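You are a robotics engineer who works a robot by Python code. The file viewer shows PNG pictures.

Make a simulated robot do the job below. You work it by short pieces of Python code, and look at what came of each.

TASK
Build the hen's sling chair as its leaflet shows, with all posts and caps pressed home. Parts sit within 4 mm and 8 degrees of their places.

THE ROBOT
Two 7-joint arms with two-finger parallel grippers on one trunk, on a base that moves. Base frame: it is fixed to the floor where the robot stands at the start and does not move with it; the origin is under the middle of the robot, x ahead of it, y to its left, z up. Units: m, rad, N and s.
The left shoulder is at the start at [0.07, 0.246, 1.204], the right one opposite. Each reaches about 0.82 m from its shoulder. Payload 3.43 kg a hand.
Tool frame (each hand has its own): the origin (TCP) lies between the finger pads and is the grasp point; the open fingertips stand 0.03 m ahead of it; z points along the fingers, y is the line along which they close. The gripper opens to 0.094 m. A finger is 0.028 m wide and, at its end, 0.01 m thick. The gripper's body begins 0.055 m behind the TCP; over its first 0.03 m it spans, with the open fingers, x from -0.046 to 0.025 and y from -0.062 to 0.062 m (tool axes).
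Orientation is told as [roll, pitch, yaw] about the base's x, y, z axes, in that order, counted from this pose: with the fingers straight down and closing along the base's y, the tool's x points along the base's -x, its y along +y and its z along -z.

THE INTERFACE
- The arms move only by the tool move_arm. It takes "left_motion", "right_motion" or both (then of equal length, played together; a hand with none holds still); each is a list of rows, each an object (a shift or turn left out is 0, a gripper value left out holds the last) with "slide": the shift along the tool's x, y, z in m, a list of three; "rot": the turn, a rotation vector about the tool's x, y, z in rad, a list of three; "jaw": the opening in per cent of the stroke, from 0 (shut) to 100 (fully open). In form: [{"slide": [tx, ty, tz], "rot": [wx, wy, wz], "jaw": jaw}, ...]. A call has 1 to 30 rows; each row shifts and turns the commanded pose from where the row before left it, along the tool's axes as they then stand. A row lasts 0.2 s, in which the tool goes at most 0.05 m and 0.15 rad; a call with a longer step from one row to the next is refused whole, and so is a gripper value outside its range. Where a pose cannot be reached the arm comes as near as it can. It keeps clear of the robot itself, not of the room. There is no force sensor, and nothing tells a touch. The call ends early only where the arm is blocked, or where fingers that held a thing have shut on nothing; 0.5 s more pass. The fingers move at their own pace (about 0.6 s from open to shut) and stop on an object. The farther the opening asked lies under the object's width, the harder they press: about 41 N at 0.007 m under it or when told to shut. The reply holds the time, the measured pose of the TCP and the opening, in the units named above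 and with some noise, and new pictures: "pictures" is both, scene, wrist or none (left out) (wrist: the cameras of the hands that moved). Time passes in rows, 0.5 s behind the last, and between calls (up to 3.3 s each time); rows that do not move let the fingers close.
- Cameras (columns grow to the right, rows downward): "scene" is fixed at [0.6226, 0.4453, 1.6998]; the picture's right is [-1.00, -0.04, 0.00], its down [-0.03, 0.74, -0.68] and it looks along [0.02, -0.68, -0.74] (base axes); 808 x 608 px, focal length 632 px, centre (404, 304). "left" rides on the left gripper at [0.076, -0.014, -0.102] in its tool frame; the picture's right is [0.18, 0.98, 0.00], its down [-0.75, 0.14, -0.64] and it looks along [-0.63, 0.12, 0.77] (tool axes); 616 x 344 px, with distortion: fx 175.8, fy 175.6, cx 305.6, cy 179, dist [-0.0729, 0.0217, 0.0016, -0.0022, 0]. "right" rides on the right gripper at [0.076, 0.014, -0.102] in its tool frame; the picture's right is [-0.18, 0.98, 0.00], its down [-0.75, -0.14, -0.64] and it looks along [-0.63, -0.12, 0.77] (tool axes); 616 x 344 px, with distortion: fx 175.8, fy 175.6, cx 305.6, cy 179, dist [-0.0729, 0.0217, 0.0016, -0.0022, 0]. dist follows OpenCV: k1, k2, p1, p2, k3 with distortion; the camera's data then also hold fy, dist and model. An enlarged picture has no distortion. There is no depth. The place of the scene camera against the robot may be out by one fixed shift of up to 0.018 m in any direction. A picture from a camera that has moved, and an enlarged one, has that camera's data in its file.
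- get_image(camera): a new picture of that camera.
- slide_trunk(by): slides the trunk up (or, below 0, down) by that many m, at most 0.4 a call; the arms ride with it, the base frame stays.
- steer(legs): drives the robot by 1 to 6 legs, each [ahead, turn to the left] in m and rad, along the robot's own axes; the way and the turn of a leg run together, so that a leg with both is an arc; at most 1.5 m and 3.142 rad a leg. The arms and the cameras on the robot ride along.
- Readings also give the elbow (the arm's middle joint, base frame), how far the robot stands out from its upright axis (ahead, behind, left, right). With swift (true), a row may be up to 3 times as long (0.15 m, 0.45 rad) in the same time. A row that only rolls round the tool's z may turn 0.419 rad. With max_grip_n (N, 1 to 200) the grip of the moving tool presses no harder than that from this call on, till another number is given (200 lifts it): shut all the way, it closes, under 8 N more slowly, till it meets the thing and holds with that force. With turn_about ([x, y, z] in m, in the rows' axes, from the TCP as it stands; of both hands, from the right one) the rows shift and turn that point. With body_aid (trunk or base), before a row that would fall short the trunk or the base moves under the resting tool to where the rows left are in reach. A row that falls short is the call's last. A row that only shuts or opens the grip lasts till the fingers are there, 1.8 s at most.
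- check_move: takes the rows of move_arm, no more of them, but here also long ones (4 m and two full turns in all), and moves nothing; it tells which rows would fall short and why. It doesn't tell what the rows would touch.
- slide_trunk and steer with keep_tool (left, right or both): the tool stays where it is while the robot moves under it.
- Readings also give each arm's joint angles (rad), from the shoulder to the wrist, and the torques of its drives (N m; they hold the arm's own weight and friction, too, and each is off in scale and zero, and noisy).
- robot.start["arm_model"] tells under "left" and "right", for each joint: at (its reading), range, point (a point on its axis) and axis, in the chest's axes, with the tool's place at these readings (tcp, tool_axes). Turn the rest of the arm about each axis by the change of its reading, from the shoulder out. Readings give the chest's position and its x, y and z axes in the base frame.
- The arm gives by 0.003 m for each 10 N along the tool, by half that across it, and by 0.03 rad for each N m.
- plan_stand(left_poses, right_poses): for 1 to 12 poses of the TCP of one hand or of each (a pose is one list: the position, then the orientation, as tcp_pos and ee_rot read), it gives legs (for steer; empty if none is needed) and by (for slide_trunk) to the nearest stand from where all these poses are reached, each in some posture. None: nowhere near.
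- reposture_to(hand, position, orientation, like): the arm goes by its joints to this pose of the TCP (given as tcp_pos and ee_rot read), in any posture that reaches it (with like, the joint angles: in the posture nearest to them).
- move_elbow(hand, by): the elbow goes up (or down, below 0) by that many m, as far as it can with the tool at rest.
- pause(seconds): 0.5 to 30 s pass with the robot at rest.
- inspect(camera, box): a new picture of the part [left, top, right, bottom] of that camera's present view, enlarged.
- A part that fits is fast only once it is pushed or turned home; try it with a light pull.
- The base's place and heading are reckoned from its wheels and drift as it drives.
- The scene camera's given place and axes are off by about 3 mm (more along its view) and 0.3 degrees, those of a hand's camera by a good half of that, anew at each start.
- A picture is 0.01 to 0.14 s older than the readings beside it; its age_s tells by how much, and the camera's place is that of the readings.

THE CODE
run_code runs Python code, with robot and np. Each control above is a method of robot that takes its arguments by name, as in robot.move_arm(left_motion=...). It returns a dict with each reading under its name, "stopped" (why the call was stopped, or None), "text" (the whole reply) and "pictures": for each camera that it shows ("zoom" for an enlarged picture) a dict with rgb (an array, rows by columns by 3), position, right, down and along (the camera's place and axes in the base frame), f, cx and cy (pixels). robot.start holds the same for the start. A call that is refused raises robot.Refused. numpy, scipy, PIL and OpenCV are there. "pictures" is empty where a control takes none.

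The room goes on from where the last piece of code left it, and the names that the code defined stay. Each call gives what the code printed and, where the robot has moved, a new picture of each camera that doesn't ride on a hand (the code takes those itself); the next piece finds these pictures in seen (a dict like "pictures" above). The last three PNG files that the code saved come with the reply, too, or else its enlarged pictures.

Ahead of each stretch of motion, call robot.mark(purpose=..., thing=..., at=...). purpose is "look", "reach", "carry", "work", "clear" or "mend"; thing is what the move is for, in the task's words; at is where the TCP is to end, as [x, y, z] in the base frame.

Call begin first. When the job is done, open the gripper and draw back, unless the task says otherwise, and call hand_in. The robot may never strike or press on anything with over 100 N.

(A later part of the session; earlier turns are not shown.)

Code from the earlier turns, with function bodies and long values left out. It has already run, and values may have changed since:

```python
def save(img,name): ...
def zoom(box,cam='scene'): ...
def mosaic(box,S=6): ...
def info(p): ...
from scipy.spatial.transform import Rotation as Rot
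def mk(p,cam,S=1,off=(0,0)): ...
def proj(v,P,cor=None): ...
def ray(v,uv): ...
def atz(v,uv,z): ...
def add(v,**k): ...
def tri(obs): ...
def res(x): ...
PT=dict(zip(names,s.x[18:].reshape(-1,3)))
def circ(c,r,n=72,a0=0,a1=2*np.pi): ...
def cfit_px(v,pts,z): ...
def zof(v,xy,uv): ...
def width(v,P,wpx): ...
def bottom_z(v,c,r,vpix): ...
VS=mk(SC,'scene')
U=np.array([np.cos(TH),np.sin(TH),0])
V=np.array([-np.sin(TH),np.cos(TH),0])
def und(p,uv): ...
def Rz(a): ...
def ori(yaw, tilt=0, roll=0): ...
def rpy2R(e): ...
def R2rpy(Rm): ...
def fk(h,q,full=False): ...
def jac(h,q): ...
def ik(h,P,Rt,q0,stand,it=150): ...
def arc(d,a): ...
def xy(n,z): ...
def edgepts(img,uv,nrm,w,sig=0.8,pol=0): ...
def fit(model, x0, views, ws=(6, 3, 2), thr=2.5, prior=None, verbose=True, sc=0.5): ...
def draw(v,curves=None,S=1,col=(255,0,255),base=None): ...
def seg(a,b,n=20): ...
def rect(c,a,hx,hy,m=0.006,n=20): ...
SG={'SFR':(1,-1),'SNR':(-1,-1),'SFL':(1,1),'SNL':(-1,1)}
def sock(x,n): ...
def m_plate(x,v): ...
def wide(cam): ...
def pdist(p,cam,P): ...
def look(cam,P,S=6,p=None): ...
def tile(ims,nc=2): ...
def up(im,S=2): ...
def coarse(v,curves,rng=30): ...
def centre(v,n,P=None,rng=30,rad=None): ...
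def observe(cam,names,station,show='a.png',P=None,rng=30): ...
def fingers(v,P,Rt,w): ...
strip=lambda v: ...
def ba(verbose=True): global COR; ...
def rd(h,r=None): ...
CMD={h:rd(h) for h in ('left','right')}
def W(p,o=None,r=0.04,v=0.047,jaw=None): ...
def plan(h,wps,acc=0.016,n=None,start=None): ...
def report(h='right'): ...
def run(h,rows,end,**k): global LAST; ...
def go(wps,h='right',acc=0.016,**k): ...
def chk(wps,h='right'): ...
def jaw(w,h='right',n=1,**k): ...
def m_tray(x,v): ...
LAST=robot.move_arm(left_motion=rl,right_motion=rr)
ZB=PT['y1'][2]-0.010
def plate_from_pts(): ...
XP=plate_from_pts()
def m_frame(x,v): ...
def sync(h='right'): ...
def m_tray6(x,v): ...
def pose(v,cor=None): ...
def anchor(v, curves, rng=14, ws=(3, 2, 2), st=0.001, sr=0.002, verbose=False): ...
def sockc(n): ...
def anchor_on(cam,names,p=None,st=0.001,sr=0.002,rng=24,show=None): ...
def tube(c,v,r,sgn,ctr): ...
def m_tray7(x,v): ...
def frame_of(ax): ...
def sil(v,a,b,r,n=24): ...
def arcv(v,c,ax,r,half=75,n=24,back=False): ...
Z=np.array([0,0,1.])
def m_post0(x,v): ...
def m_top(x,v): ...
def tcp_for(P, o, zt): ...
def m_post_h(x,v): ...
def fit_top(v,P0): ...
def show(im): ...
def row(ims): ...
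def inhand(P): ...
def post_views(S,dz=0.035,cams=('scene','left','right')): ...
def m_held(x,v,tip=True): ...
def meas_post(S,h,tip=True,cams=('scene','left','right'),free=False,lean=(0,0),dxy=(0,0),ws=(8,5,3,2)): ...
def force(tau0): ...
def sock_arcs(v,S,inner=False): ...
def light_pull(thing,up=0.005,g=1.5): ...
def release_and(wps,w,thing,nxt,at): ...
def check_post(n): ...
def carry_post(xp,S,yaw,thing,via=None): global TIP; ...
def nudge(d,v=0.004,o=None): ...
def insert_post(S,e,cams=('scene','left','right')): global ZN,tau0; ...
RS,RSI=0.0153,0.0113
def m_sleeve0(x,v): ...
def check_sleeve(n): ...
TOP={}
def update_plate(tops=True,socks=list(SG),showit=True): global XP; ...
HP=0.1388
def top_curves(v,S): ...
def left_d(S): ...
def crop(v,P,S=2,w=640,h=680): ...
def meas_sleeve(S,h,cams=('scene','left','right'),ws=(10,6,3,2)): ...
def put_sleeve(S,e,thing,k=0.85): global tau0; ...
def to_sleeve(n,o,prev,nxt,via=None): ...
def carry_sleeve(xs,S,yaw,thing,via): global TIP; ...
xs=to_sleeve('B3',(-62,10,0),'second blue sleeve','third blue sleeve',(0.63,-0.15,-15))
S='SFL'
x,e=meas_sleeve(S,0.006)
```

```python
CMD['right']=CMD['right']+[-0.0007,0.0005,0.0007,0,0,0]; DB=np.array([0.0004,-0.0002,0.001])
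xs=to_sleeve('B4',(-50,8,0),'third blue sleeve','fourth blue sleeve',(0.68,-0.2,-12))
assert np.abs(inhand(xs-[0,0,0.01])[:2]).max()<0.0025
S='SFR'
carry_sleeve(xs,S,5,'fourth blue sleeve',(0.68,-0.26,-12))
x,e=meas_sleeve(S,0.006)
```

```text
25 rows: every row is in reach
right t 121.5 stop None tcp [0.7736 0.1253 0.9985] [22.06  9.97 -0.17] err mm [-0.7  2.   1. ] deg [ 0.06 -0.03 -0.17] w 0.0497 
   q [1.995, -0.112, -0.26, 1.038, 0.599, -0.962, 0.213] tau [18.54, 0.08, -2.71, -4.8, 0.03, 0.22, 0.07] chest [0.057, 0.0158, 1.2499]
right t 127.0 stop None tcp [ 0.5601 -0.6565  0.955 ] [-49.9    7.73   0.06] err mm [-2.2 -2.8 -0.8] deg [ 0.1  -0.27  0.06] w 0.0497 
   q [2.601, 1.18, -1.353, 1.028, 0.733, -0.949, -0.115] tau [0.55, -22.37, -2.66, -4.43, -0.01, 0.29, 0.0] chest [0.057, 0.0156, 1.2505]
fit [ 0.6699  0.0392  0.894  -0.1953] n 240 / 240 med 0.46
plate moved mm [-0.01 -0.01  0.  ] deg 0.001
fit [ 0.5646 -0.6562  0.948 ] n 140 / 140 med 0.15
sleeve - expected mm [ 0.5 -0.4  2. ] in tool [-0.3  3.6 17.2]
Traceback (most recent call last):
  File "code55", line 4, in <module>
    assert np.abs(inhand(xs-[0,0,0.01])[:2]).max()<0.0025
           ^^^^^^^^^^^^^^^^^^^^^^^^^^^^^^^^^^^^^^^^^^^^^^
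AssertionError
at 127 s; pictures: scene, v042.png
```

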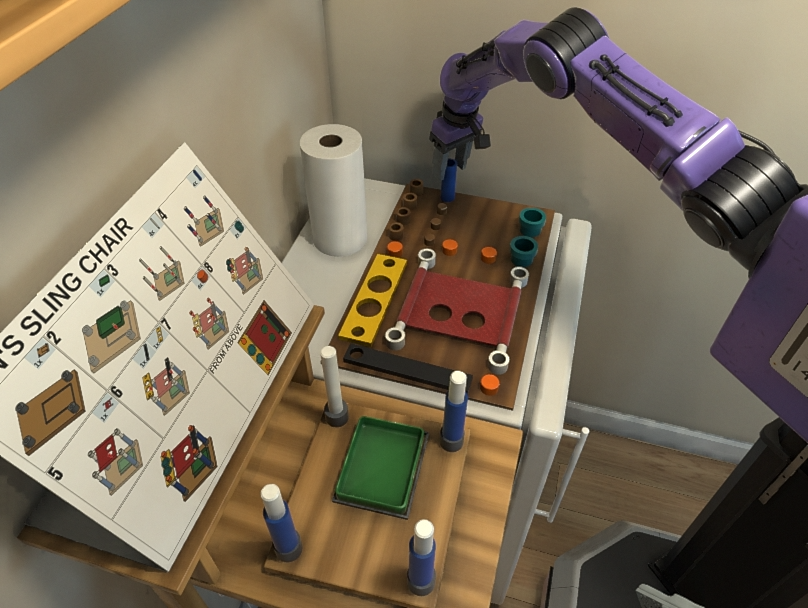

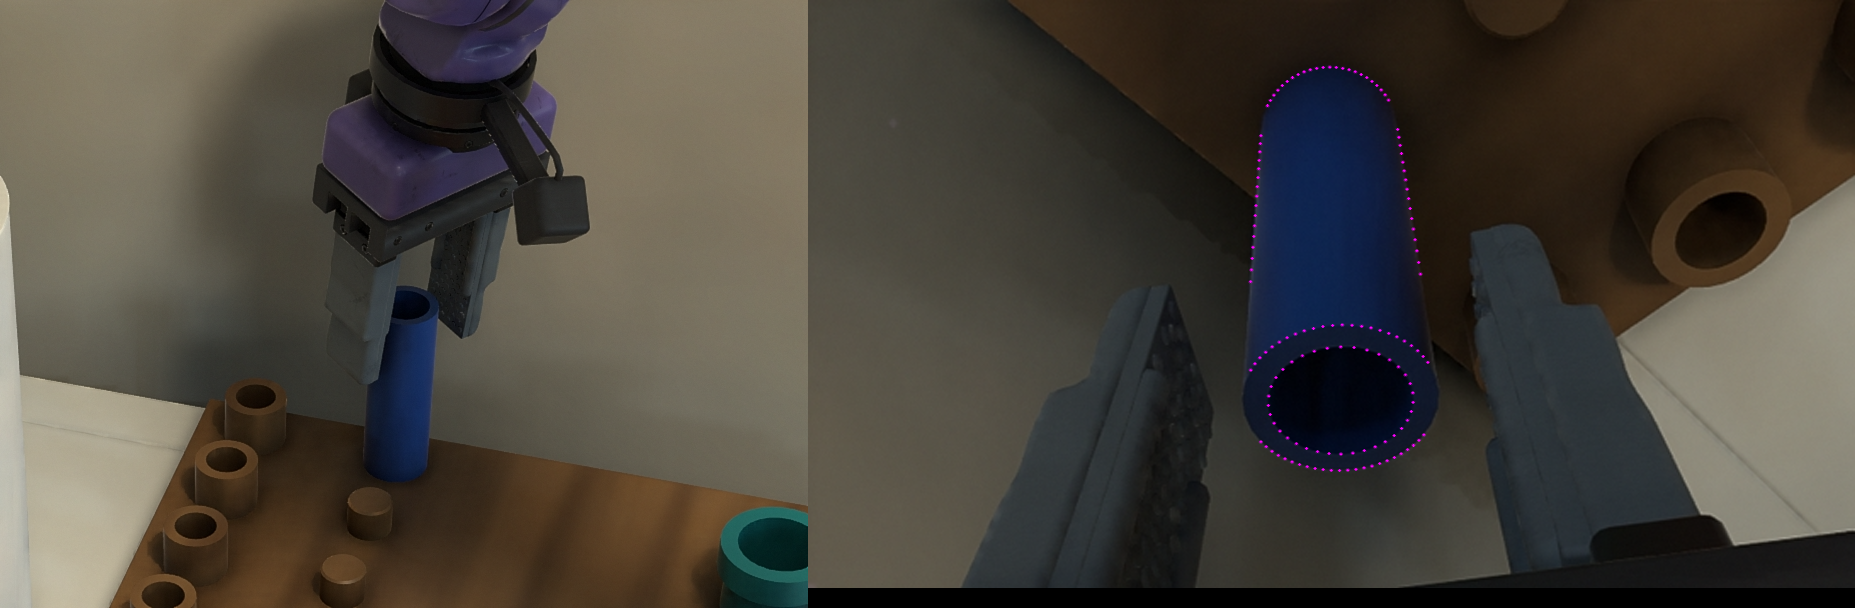

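```python
c=CMD['right']
go([W(c[:3]+ori(*c[3:])@[0,0.0028,-0.001],jaw=0.038)])
S='SFR'
carry_sleeve(xs,S,5,'fourth blue sleeve',(0.68,-0.26,-12))
x,e=meas_sleeve(S,0.006)
```

```text
right t 127.8 stop None tcp [ 0.5637 -0.6541  0.9553] [-49.9    7.73  -0.06] err mm [-0.6 -2.3 -1.5] deg [ 0.1  -0.27 -0.06] w 0.0376 
   q [2.595, 1.173, -1.342, 1.031, 0.726, -0.948, -0.108] tau [1.06, -22.8, -2.95, -4.42, 0.11, 0.19, 0.06] chest [0.0571, 0.0156, 1.2505]
19 rows: every row is in reach
right t 128.4 stop None tcp [ 0.5636 -0.6544  0.9554] [-49.9    7.73  -0.06] err mm [-0.7 -2.6 -1.4] deg [ 0.1  -0.27 -0.06] w 0.0293 
   q [2.594, 1.175, -1.34, 1.03, 0.724, -0.949, -0.106] tau [1.09, -21.88, -2.65, -4.4, 0.15, 0.09, 0.06] chest [0.0569, 0.0155, 1.2505]
right t 132.9 stop None tcp [ 0.7346 -0.0831  1.1383] [4.93 7.85 0.11] err mm [-0.6 -1.6  0.6] deg [-0.07 -0.15  0.11] w 0.0293 
   q [2.506, -0.077, -0.578, 1.606, 0.778, -1.082, 0.045] tau [13.85, -3.91, -3.77, -4.99, 0.05, 0.1, 0.09] chest [0.0569, 0.0159, 1.2499]
fit [ 0.7379 -0.0816  1.038   0.0027  0.0054] n 216 / 216 med 0.39
sleeve bottom - post top mm [ 0.05 -0.32  5.18] lean [0.16 0.31]
at 133 s; pictures: scene, v043.png
```

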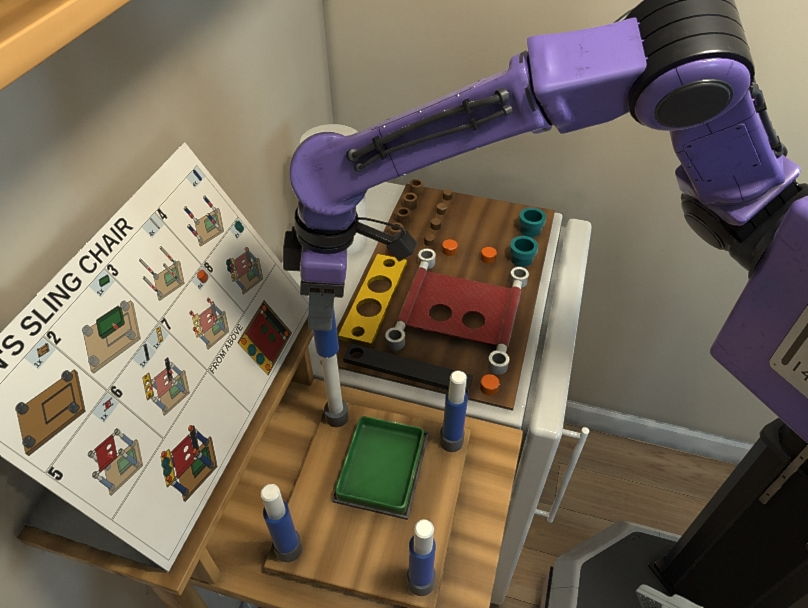

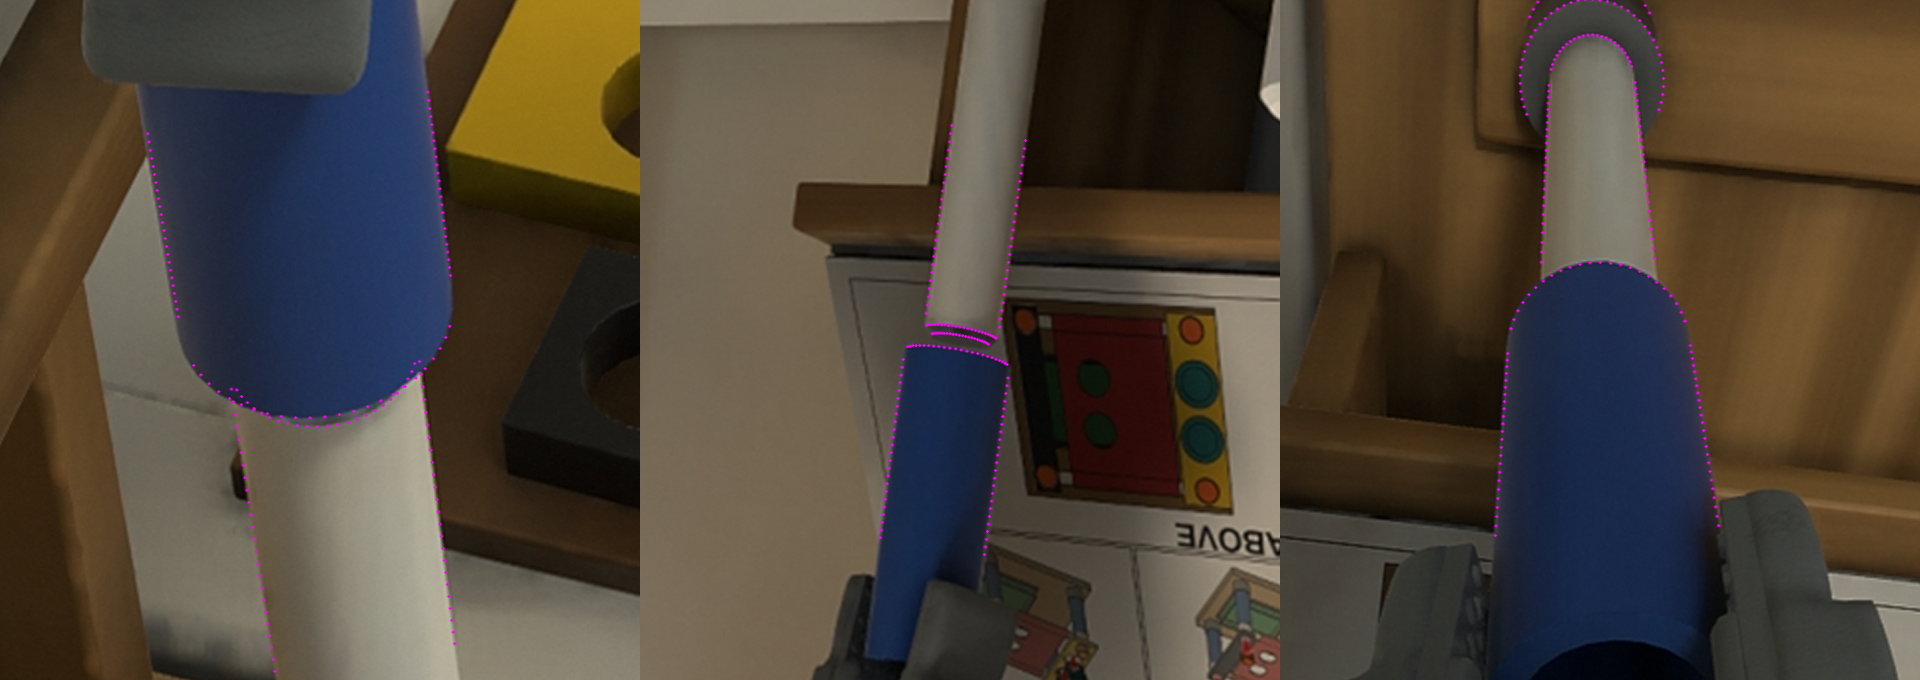

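```python
vsl=look('scene',(PT['h1']+PT['h2'])/2,6); vsl2=look('left',(PT['h1']+PT['h2'])/2,8)
put_sleeve(S,e,'fourth blue sleeve')
RN=['r'+n[1:] for n in SG]
cs=np.mean([PT[n] for n in RN],0); d=PT['rFL']+PT['rNL']-PT['rFR']-PT['rNR']; XS=np.r_[cs,np.arctan2(d[1],d[0])-np.pi/2]
print(XS,np.degrees(XS[3]),[Rz(-XS[3])@(PT[n]-cs) for n in('h1','h2')],ZB)
show(row([up(vsl['rgb'],1.2),up(vsl2['rgb'],1.6)]))
```

```text
right t 134.2 stop None tcp [ 0.7343 -0.0813  1.1242] [4.93 7.73 0.11] err mm [-0.8 -0.1 -0.3] deg [-0.07 -0.27  0.11] w 0.0293 
   q [2.484, -0.068, -0.569, 1.611, 0.777, -1.049, 0.03] tau [14.0, -4.01, -3.75, -4.6, 0.05, 0.37, 0.04] chest [0.0571, 0.0157, 1.2499]
F [-2.4 -0.3 -0.5]
fit [ 0.7388 -0.0811  1.0245  0.0014  0.0045] n 215 / 216 med 0.48
sleeve bottom - post top mm [ 0.97  0.11 -8.35] lean [0.08 0.26]
right t 136.6 stop None tcp [ 0.7347 -0.0811  0.9948] [4.93 7.85 0.11] err mm [0.2 0.2 0.1] deg [-0.07 -0.15  0.11] w 0.0293 
   q [2.243, 0.016, -0.482, 1.618, 0.798, -0.73, -0.148] tau [14.97, -3.57, -3.46, -3.94, 0.04, 0.31, 0.04] chest [0.0587, 0.0154, 1.2495]
F [-6.7 -1.4  2.6]
[ 0.5434 -0.3244  0.8771 -0.2452] -14.046304491227493 [array([ 0.03  ,  0.0248, -0.0093]), array([-0.0301,  0.0249, -0.0093])] 0.8567086125564679
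at 137 s; pictures: scene, v044.png, v045.png, v046.png
```

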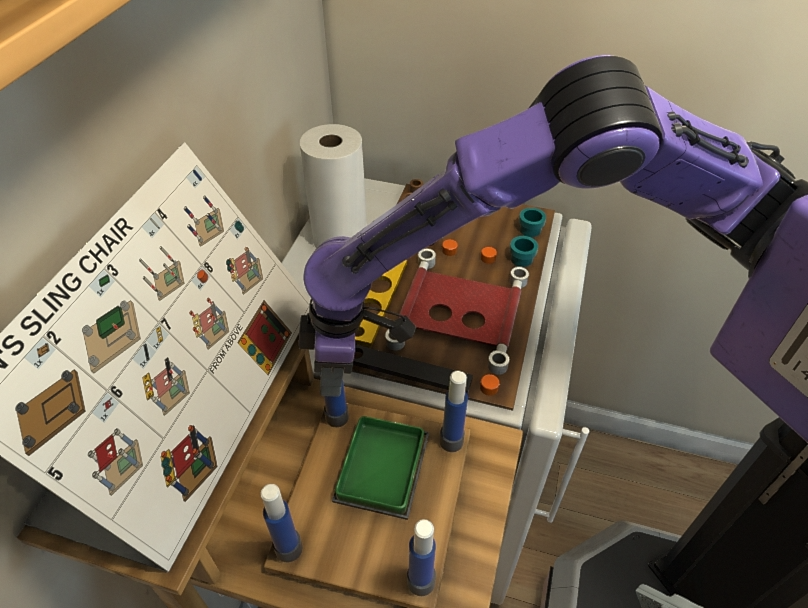

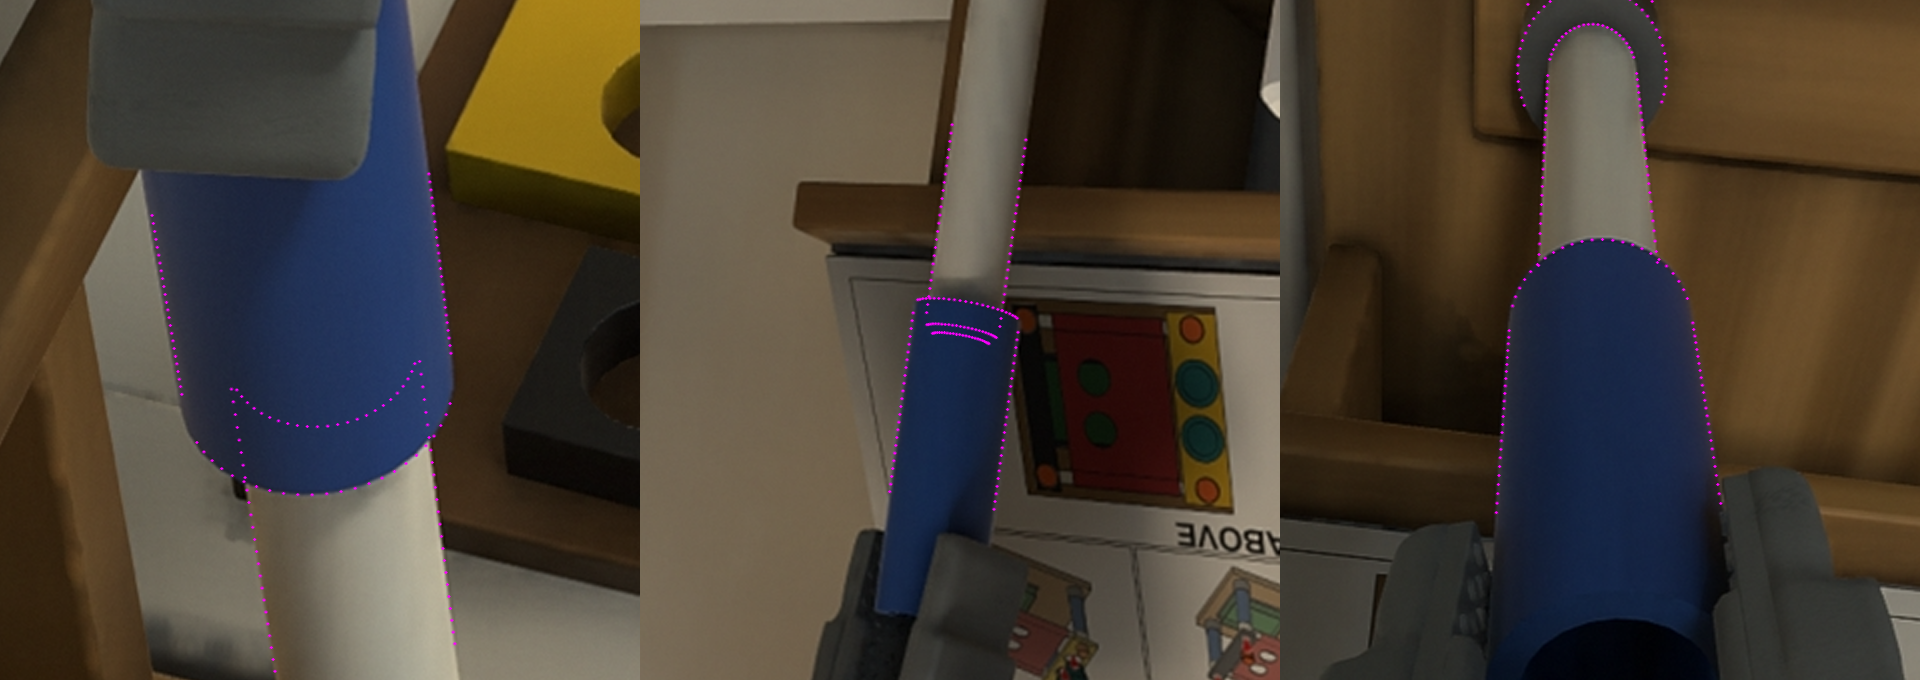

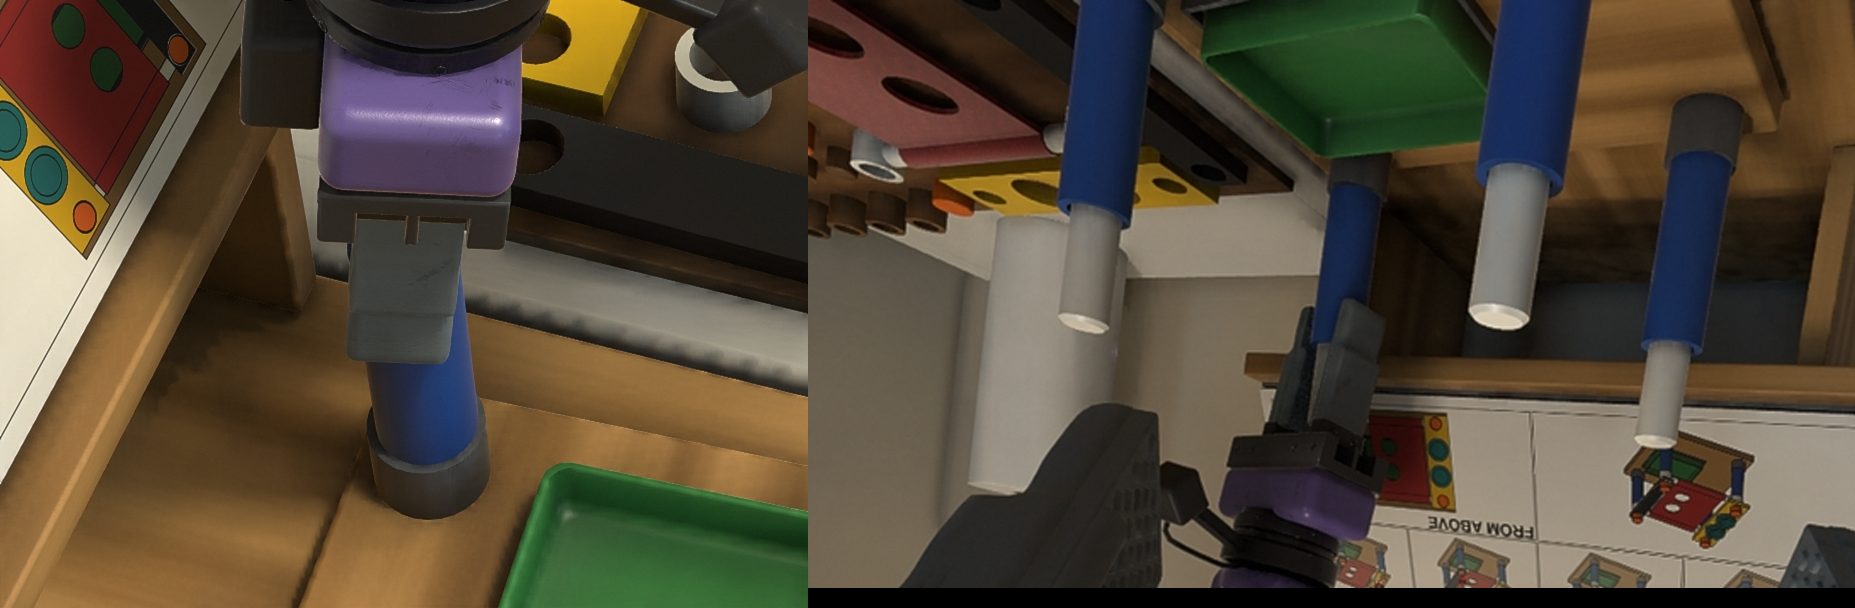

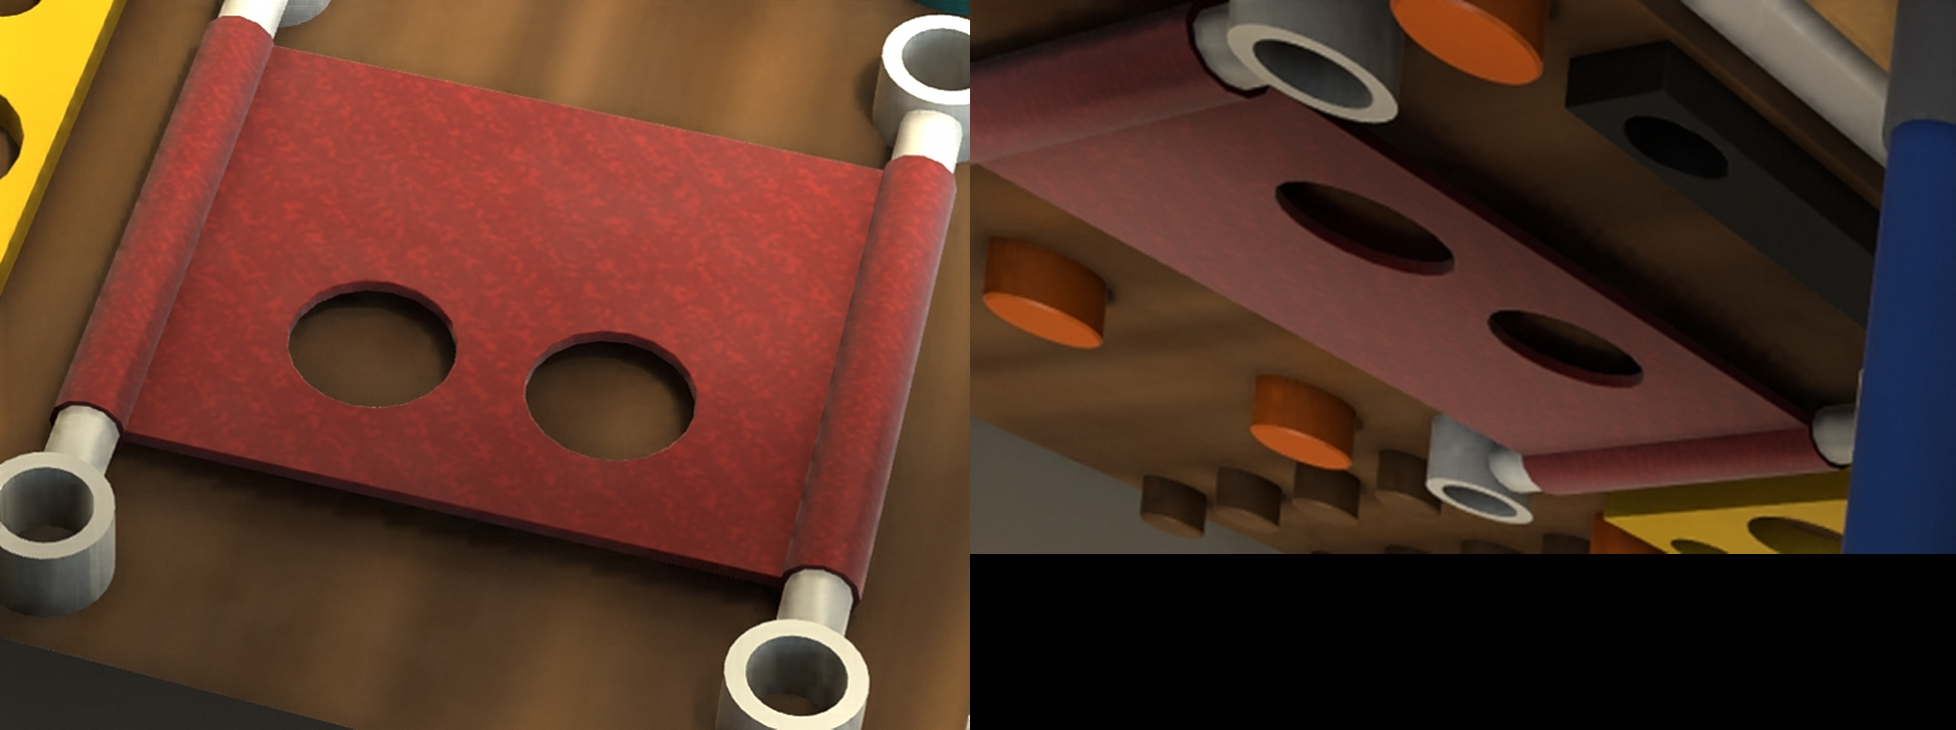

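```python
t,d=ray(VS,(185,143)); t2,d2=ray(VS,(312,306)); b=t2+d2*(0.998-t2[2])/d2[2]; a=t+d*((b-t)@V)/(d@V); print('leaflet',b,a,b@U,a@U,np.degrees(np.arctan2((a-b)@U,(a-b)[2])))
HC=(PT['h1']+PT['h2'])/2; yaw0=np.degrees(XS[3])-90
G=np.r_[HC[:2],0.8895]; c=CMD['right']
wps=[W([c[0],c[1],1.085],r=0.018),W([0.68,-0.17,1.075],(-30,3,0),r=0.06),W(G+[0,0,0.065],(yaw0,0,0),r=0.03),W(G+[0,0,0.022],v=0.015)]
assert 'every row' in chk(wps)
release_and(wps,0.05,'fourth blue sleeve','red sling',G)
update_plate(showit=False)
vr=look('right',HC,2.5); vs=look('scene',HC,5)
def m_holes(x,v):
    out=[]
    for s in (1,-1):
        cc=np.r_[x[:2],HC[2]]+Rz(x[2])@[s*0.03,0,0]; out.append(arcv(v,cc,Z,0.0209,130,48))
    return out
d=coarse(vr,m_holes([HC[0],HC[1],XS[3]],vr),14); P1=atz(vr,proj(vr,HC)+d,HC[2])
xh=fit(m_holes,[P1[0],P1[1],XS[3]],[vr],ws=(4,3,2)); print('holes in tool',inhand(np.r_[xh[:2],HC[2]])*1000,np.degrees(xh[2]))
show(row([vs['rgb'],draw(vr,S=1.7)]))
```

```text
leaflet [ 0.7794 -0.195   0.998 ] [ 0.9183 -0.2304  1.2579] 0.8034277896818162 0.9467615719161151 28.88005531318233
21 rows: every row is in reach
right t 137.2 stop None tcp [ 0.7348 -0.0809  0.9947] [4.93 7.85 0.11] err mm [ 0.3  0.4 -0. ] deg [-0.07 -0.15  0.11] w 0.0502 
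   q [2.241, 0.017, -0.482, 1.618, 0.798, -0.73, -0.147] tau [14.75, -3.53, -3.51, -4.01, 0.05, 0.15, 0.04] chest [0.0585, 0.0154, 1.2495]
right t 141.9 stop None tcp [ 0.5494 -0.3013  0.9122] [-103.93    0.11    0.  ] err mm [-0.  -1.   0.7] deg [0.11 0.11 0.  ] w 0.0502 
   q [2.255, 0.375, -0.798, 2.086, 1.304, -0.506, 0.559] tau [8.81, -7.52, -3.32, -1.88, 0.04, 0.12, 0.0] chest [0.0586, 0.0153, 1.2493]
fit [ 0.6699  0.0392  0.894  -0.1954] n 240 / 240 med 0.5
plate moved mm [-0.01  0.    0.  ] deg -0.005
fit [ 0.5471 -0.3019 -0.2441] n 95 / 96 med 0.6
holes in tool [-1.0898 -2.0801 44.4157] -13.986373558365008
at 142 s; pictures: scene, v047.png
```

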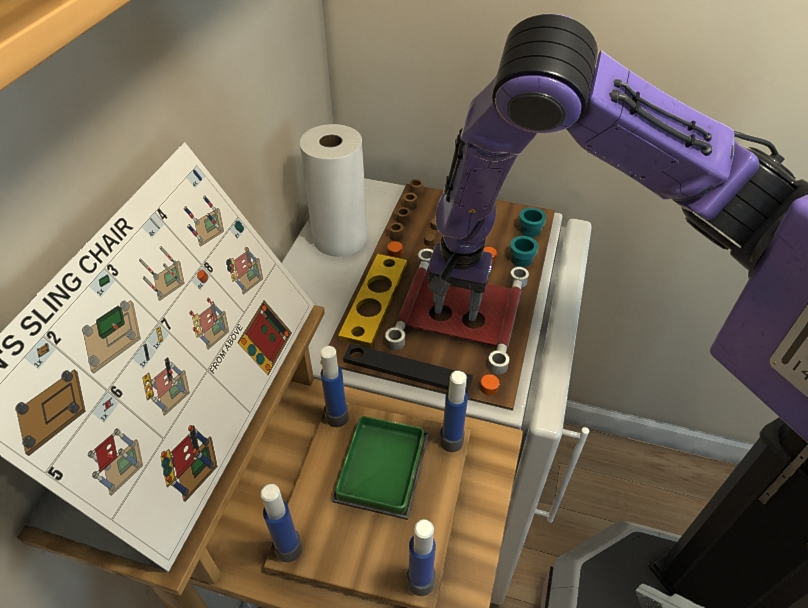

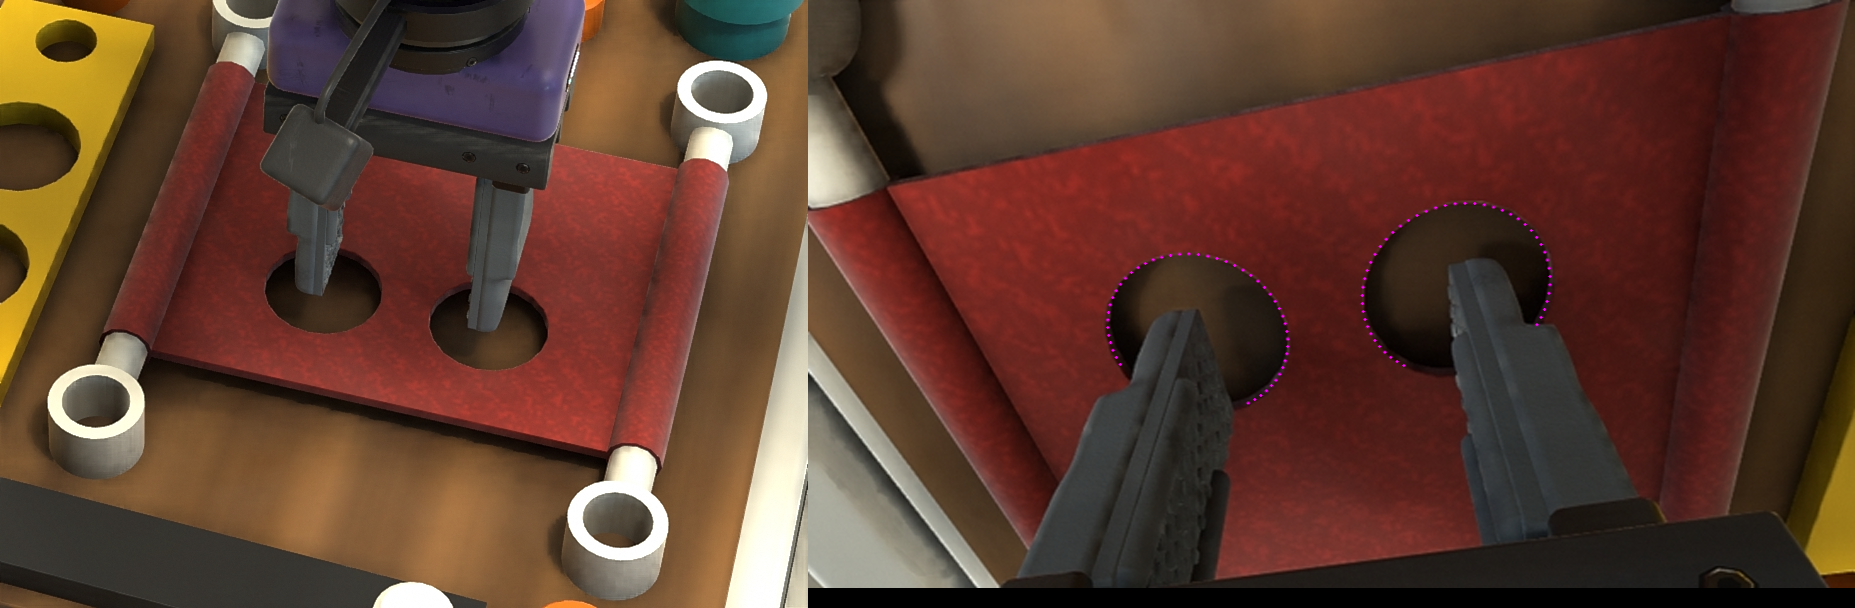

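```python
c=CMD['right']; tau0=np.array(LAST['right_joint torques'])
go([W(c[:3]+ori(*c[3:])@[-0.0007,-0.0017,0.0222],v=0.008)])
print(force(tau0))
assert rd('right')[2]<0.892
jaw(0)
vr=look('right',HC,2.5); vs=look('scene',HC,5)
show(row([vs['rgb'],up(vr['rgb'],1.7)]))
def m_sling(x,v,which=SG):
    Rm=Rot.from_euler('xyz',[x[4],x[5],x[3]]).as_matrix(); out=[]
    for S in ([v['S']] if 'S' in v else which):
        cc=np.array([0.09*SG[S][0],0.105*SG[S][1],0])
        out+=[circ(cc,r,40)@Rm.T+x[:3] for r in (0.0165,0.0116)]
    return out
vv=[]
for S in ['SFL','SNL','SNR']:
    v=look('scene',PT['r'+S[1:]],6); v['S']=S; vv.append(v)
x=fit(m_sling,np.r_[XS,0,0],vv,ws=(6,3,2),prior=lambda x:np.array([(x[2]-XS[2])/0.0001,x[4]/0.001,x[5]/0.001])); print((x[:3]-XS[:3])*1000,np.degrees(x[3]-XS[3]))
SL=inhand(x[:3]); dyaw=np.degrees(x[3])-rd('right')[3]; print(SL,dyaw)
```

```text
right t 143.2 stop None tcp [ 0.5469 -0.3011  0.8904] [-103.93    0.23    0.  ] err mm [-0.7 -0.6  1.1] deg [0.11 0.23 0.  ] w 0.0502 
   q [2.22, 0.443, -0.745, 2.056, 1.326, -0.438, 0.492] tau [8.72, -7.72, -3.14, -1.44, 0.1, 0.12, 0.0] chest [0.0585, 0.0152, 1.2493]
[-0.8  1.3  0.8]
right t 143.7 stop None tcp [ 0.5469 -0.3009  0.8903] [-103.93    0.23    0.  ] err mm [-0.7 -0.4  1. ] deg [0.11 0.23 0.  ] w 0.0171 
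   q [2.22, 0.443, -0.745, 2.054, 1.326, -0.438, 0.492] tau [9.29, -7.39, -3.54, -1.58, -0.01, -0.09, 0.13] chest [0.0585, 0.0153, 1.2493]
fit [ 0.5431 -0.3242  0.8771 -0.2449 -0.0003  0.0005] n 240 / 240 med 0.12
[-0.2739  0.2023  0.0585] 0.017340558956392787
[-0.0235  0.0019  0.0132] 89.90558010446024
at 144 s; pictures: scene, v048.png
```

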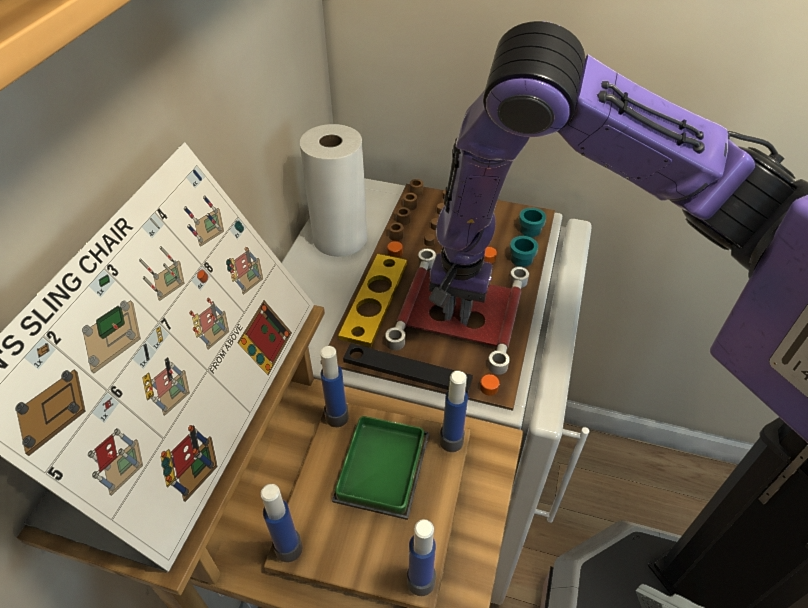

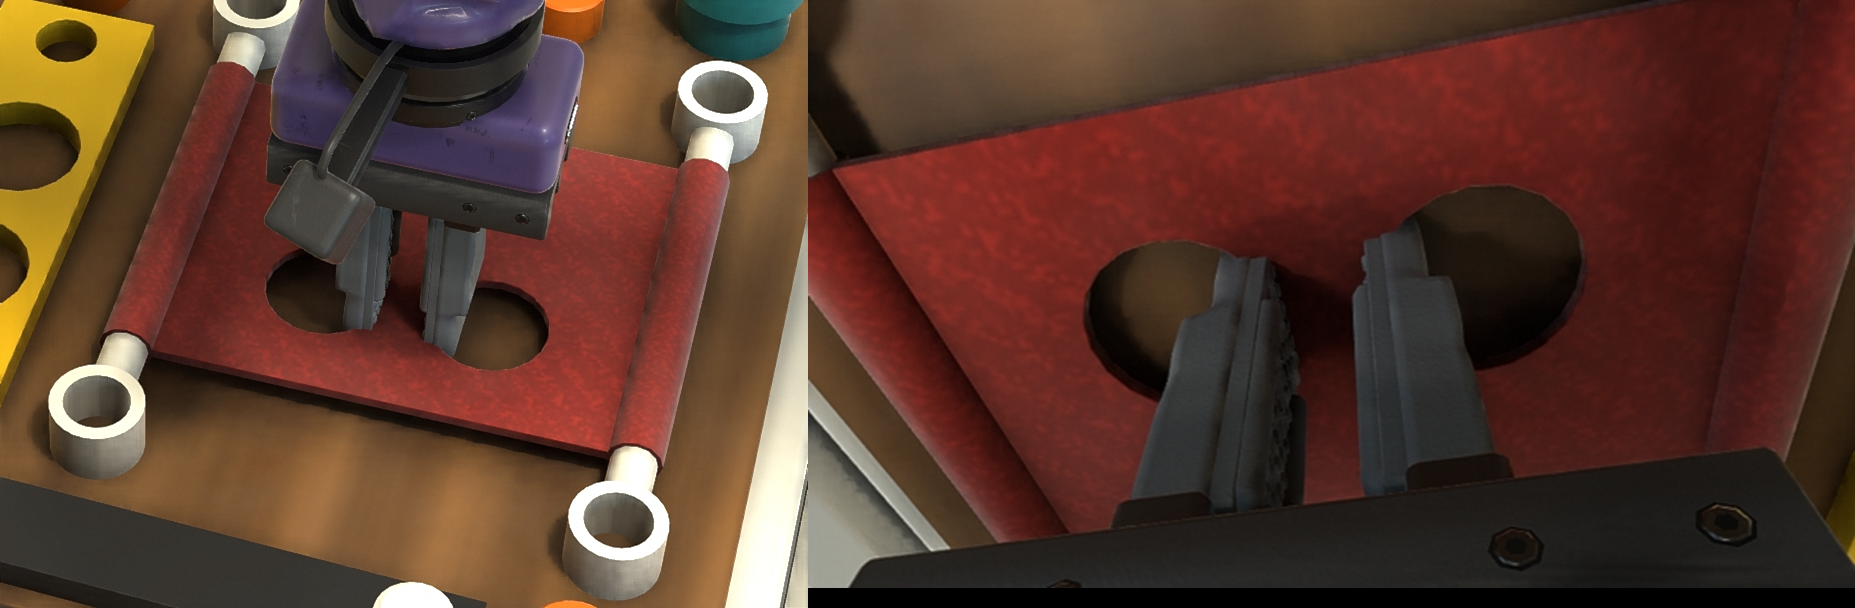

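```python
yaw1=np.degrees(XP[3])+180-dyaw; o1=(yaw1,0,0)
SL0=np.array([-0.0245,0.0005,0.0132])
Hh=np.r_[XP[:2],XP[2]+HP+0.021+0.008]-ori(*o1)@SL0
robot.mark(purpose='carry',thing='red sling',at=(Hh-[0,0,0.056]).tolist())
c=CMD['right']; go([W(c[:3]+[0,0,0.045],v=0.02)])
def sling_pred():
    m=rd('right'); return np.r_[m[:3]+ori(*m[3:])@SL,np.radians(m[3]+dyaw),0,0]
def ring_pos(x,S):
    return Rot.from_euler('xyz',[x[4],x[5],x[3]]).as_matrix()@[0.09*SG[S][0],0.105*SG[S][1],0]+x[:3]
x0=sling_pred(); vv=[]
for S in SG:
    v=look('scene',ring_pos(x0,S),6); v['S']=S; uv,Q,rr=centre(v,None,ring_pos(x0,S),40,(0.0165,0.0116)); print(S,uv-proj(v,ring_pos(x0,S))); vv.append(v)
show(row([draw(v)[150:450,250:550] for v in vv]+[look('left',x0[:3],5)['rgb']]))
```

```text
right t 145.0 stop None tcp [ 0.5486 -0.3003  0.9328] [-103.93    0.11    0.  ] err mm [ 1.   0.2 -1.5] deg [0.11 0.11 0.  ] w 0.0171 
   q [2.292, 0.312, -0.841, 2.124, 1.29, -0.56, 0.604] tau [9.69, -9.18, -4.2, -1.67, -0.09, -0.04, 0.08] chest [0.0587, 0.0152, 1.2494]
SFR [ 4.9468 -2.8766]
SNR [ 5.4762 -3.0856]
SFL [ 5.4413 -3.584 ]
SNL [ 6.1298 -3.8262]
at 145 s; pictures: scene, v049.png
```

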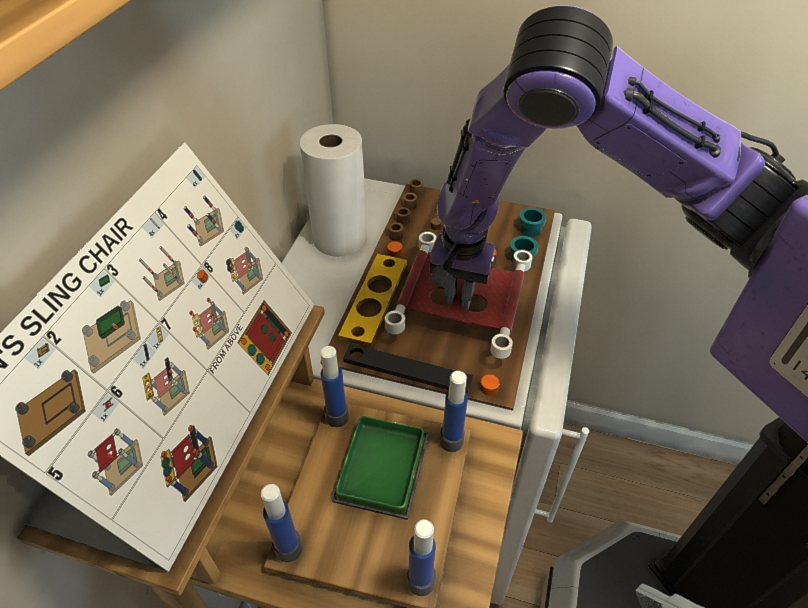

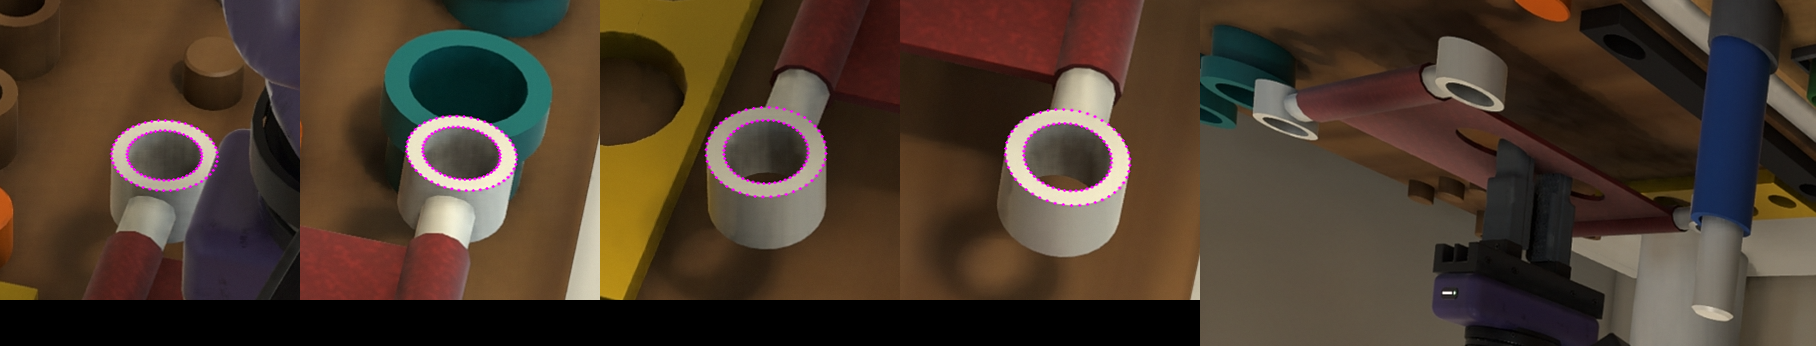

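```python
wps=[W([0.565,-0.285,1.10],(-45,0,0),r=0.06),W(Hh+[0,0,0.024],o1,r=0.018),W(Hh,v=0.01)]
rows,Q=plan('right',wps); 
for q in Q:
    loc=np.array([Rz(-np.radians(q[3]+dyaw))@(TOP[S]-q[:3]-ori(*q[3:])@SL) for S in SG])
    dxy=np.linalg.norm(np.clip(np.abs(loc[:,:2])-[0.1065,0.1215],0,None),axis=1).min()-0.011
    print(np.round([q[3],dxy,-loc[0,2]-0.021],3),end=' ')
assert 'every row' in chk(wps)
go(wps)
def meas_sling(x0,rings=SG,rng=30):
    vv=[]; 
    for S in rings:
        v=look('scene',ring_pos(x0,S),6); v['S']=S; vv.append(v)
    dl=left_all()
    for S in SG:
        v=look('left',ring_pos(x0,S),6); v['S']=S; v['d']=dl; vv.append(v)
    return vv
def left_all():
    vl=look('left',np.r_[XP[:2],0.94],2.9); cs=[]
    for S in SG: cs+=sock_arcs(vl,S)[:1]+sil(vl,PT[S]+0.003*Z,PT[S]+0.085*Z,RS,10)[:0]+sock_arcs(vl,S)[2:]
    return anchor(vl,cs,rng=8,st=0.002)
x0=sling_pred(); vv=meas_sling(x0)
for v in vv: v['ov']=[proj(v,c) for c in m_sling(x0,v)]
show(tile([crop(v,ring_pos(x0,v['S']),1.5,480,480) for v in vv],4))
```

```text
[-104.046    0.141   -0.133] [-102.749    0.141   -0.129] [-98.864   0.142  -0.118] [-92.387   0.133  -0.1  ] [-84.547   0.126  -0.078] [-76.706   0.124  -0.056] [-68.864   0.118  -0.034] [-61.023   0.104  -0.012] [-53.182   0.091   0.01 ] [-45.341   0.078   0.025] [-37.499   0.063   0.032] [-29.658   0.05    0.033] [-21.817   0.041   0.033] [-13.976   0.032   0.033] [-6.134  0.005  0.033] [ 1.707 -0.011  0.033] [ 9.548 -0.011  0.032] [17.389 -0.011  0.032] [25.231 -0.011  0.032] [33.072 -0.011  0.032] [40.913 -0.011  0.032] [48.754 -0.011  0.032] [56.596 -0.011  0.032] [64.437 -0.011  0.032] [71.666 -0.011  0.032] [76.431 -0.011  0.032] [78.538 -0.011  0.024] [78.9   -0.011  0.015] [78.901 -0.011  0.008] 28 rows: every row is in reach
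right t 151.0 stop None tcp [0.6657 0.0158 1.0729] [78.95 -0.    0.11] err mm [ 0.   0.7 -2.1] deg [ 0.05 -0.    0.11] w 0.0171 
   q [2.508, -0.068, -0.237, 1.705, 0.518, -0.986, -0.901] tau [14.45, -1.39, -2.65, -4.55, -0.06, 0.18, 0.01] chest [0.0573, 0.015, 1.2497]
at 151 s; pictures: scene, v050.png
```

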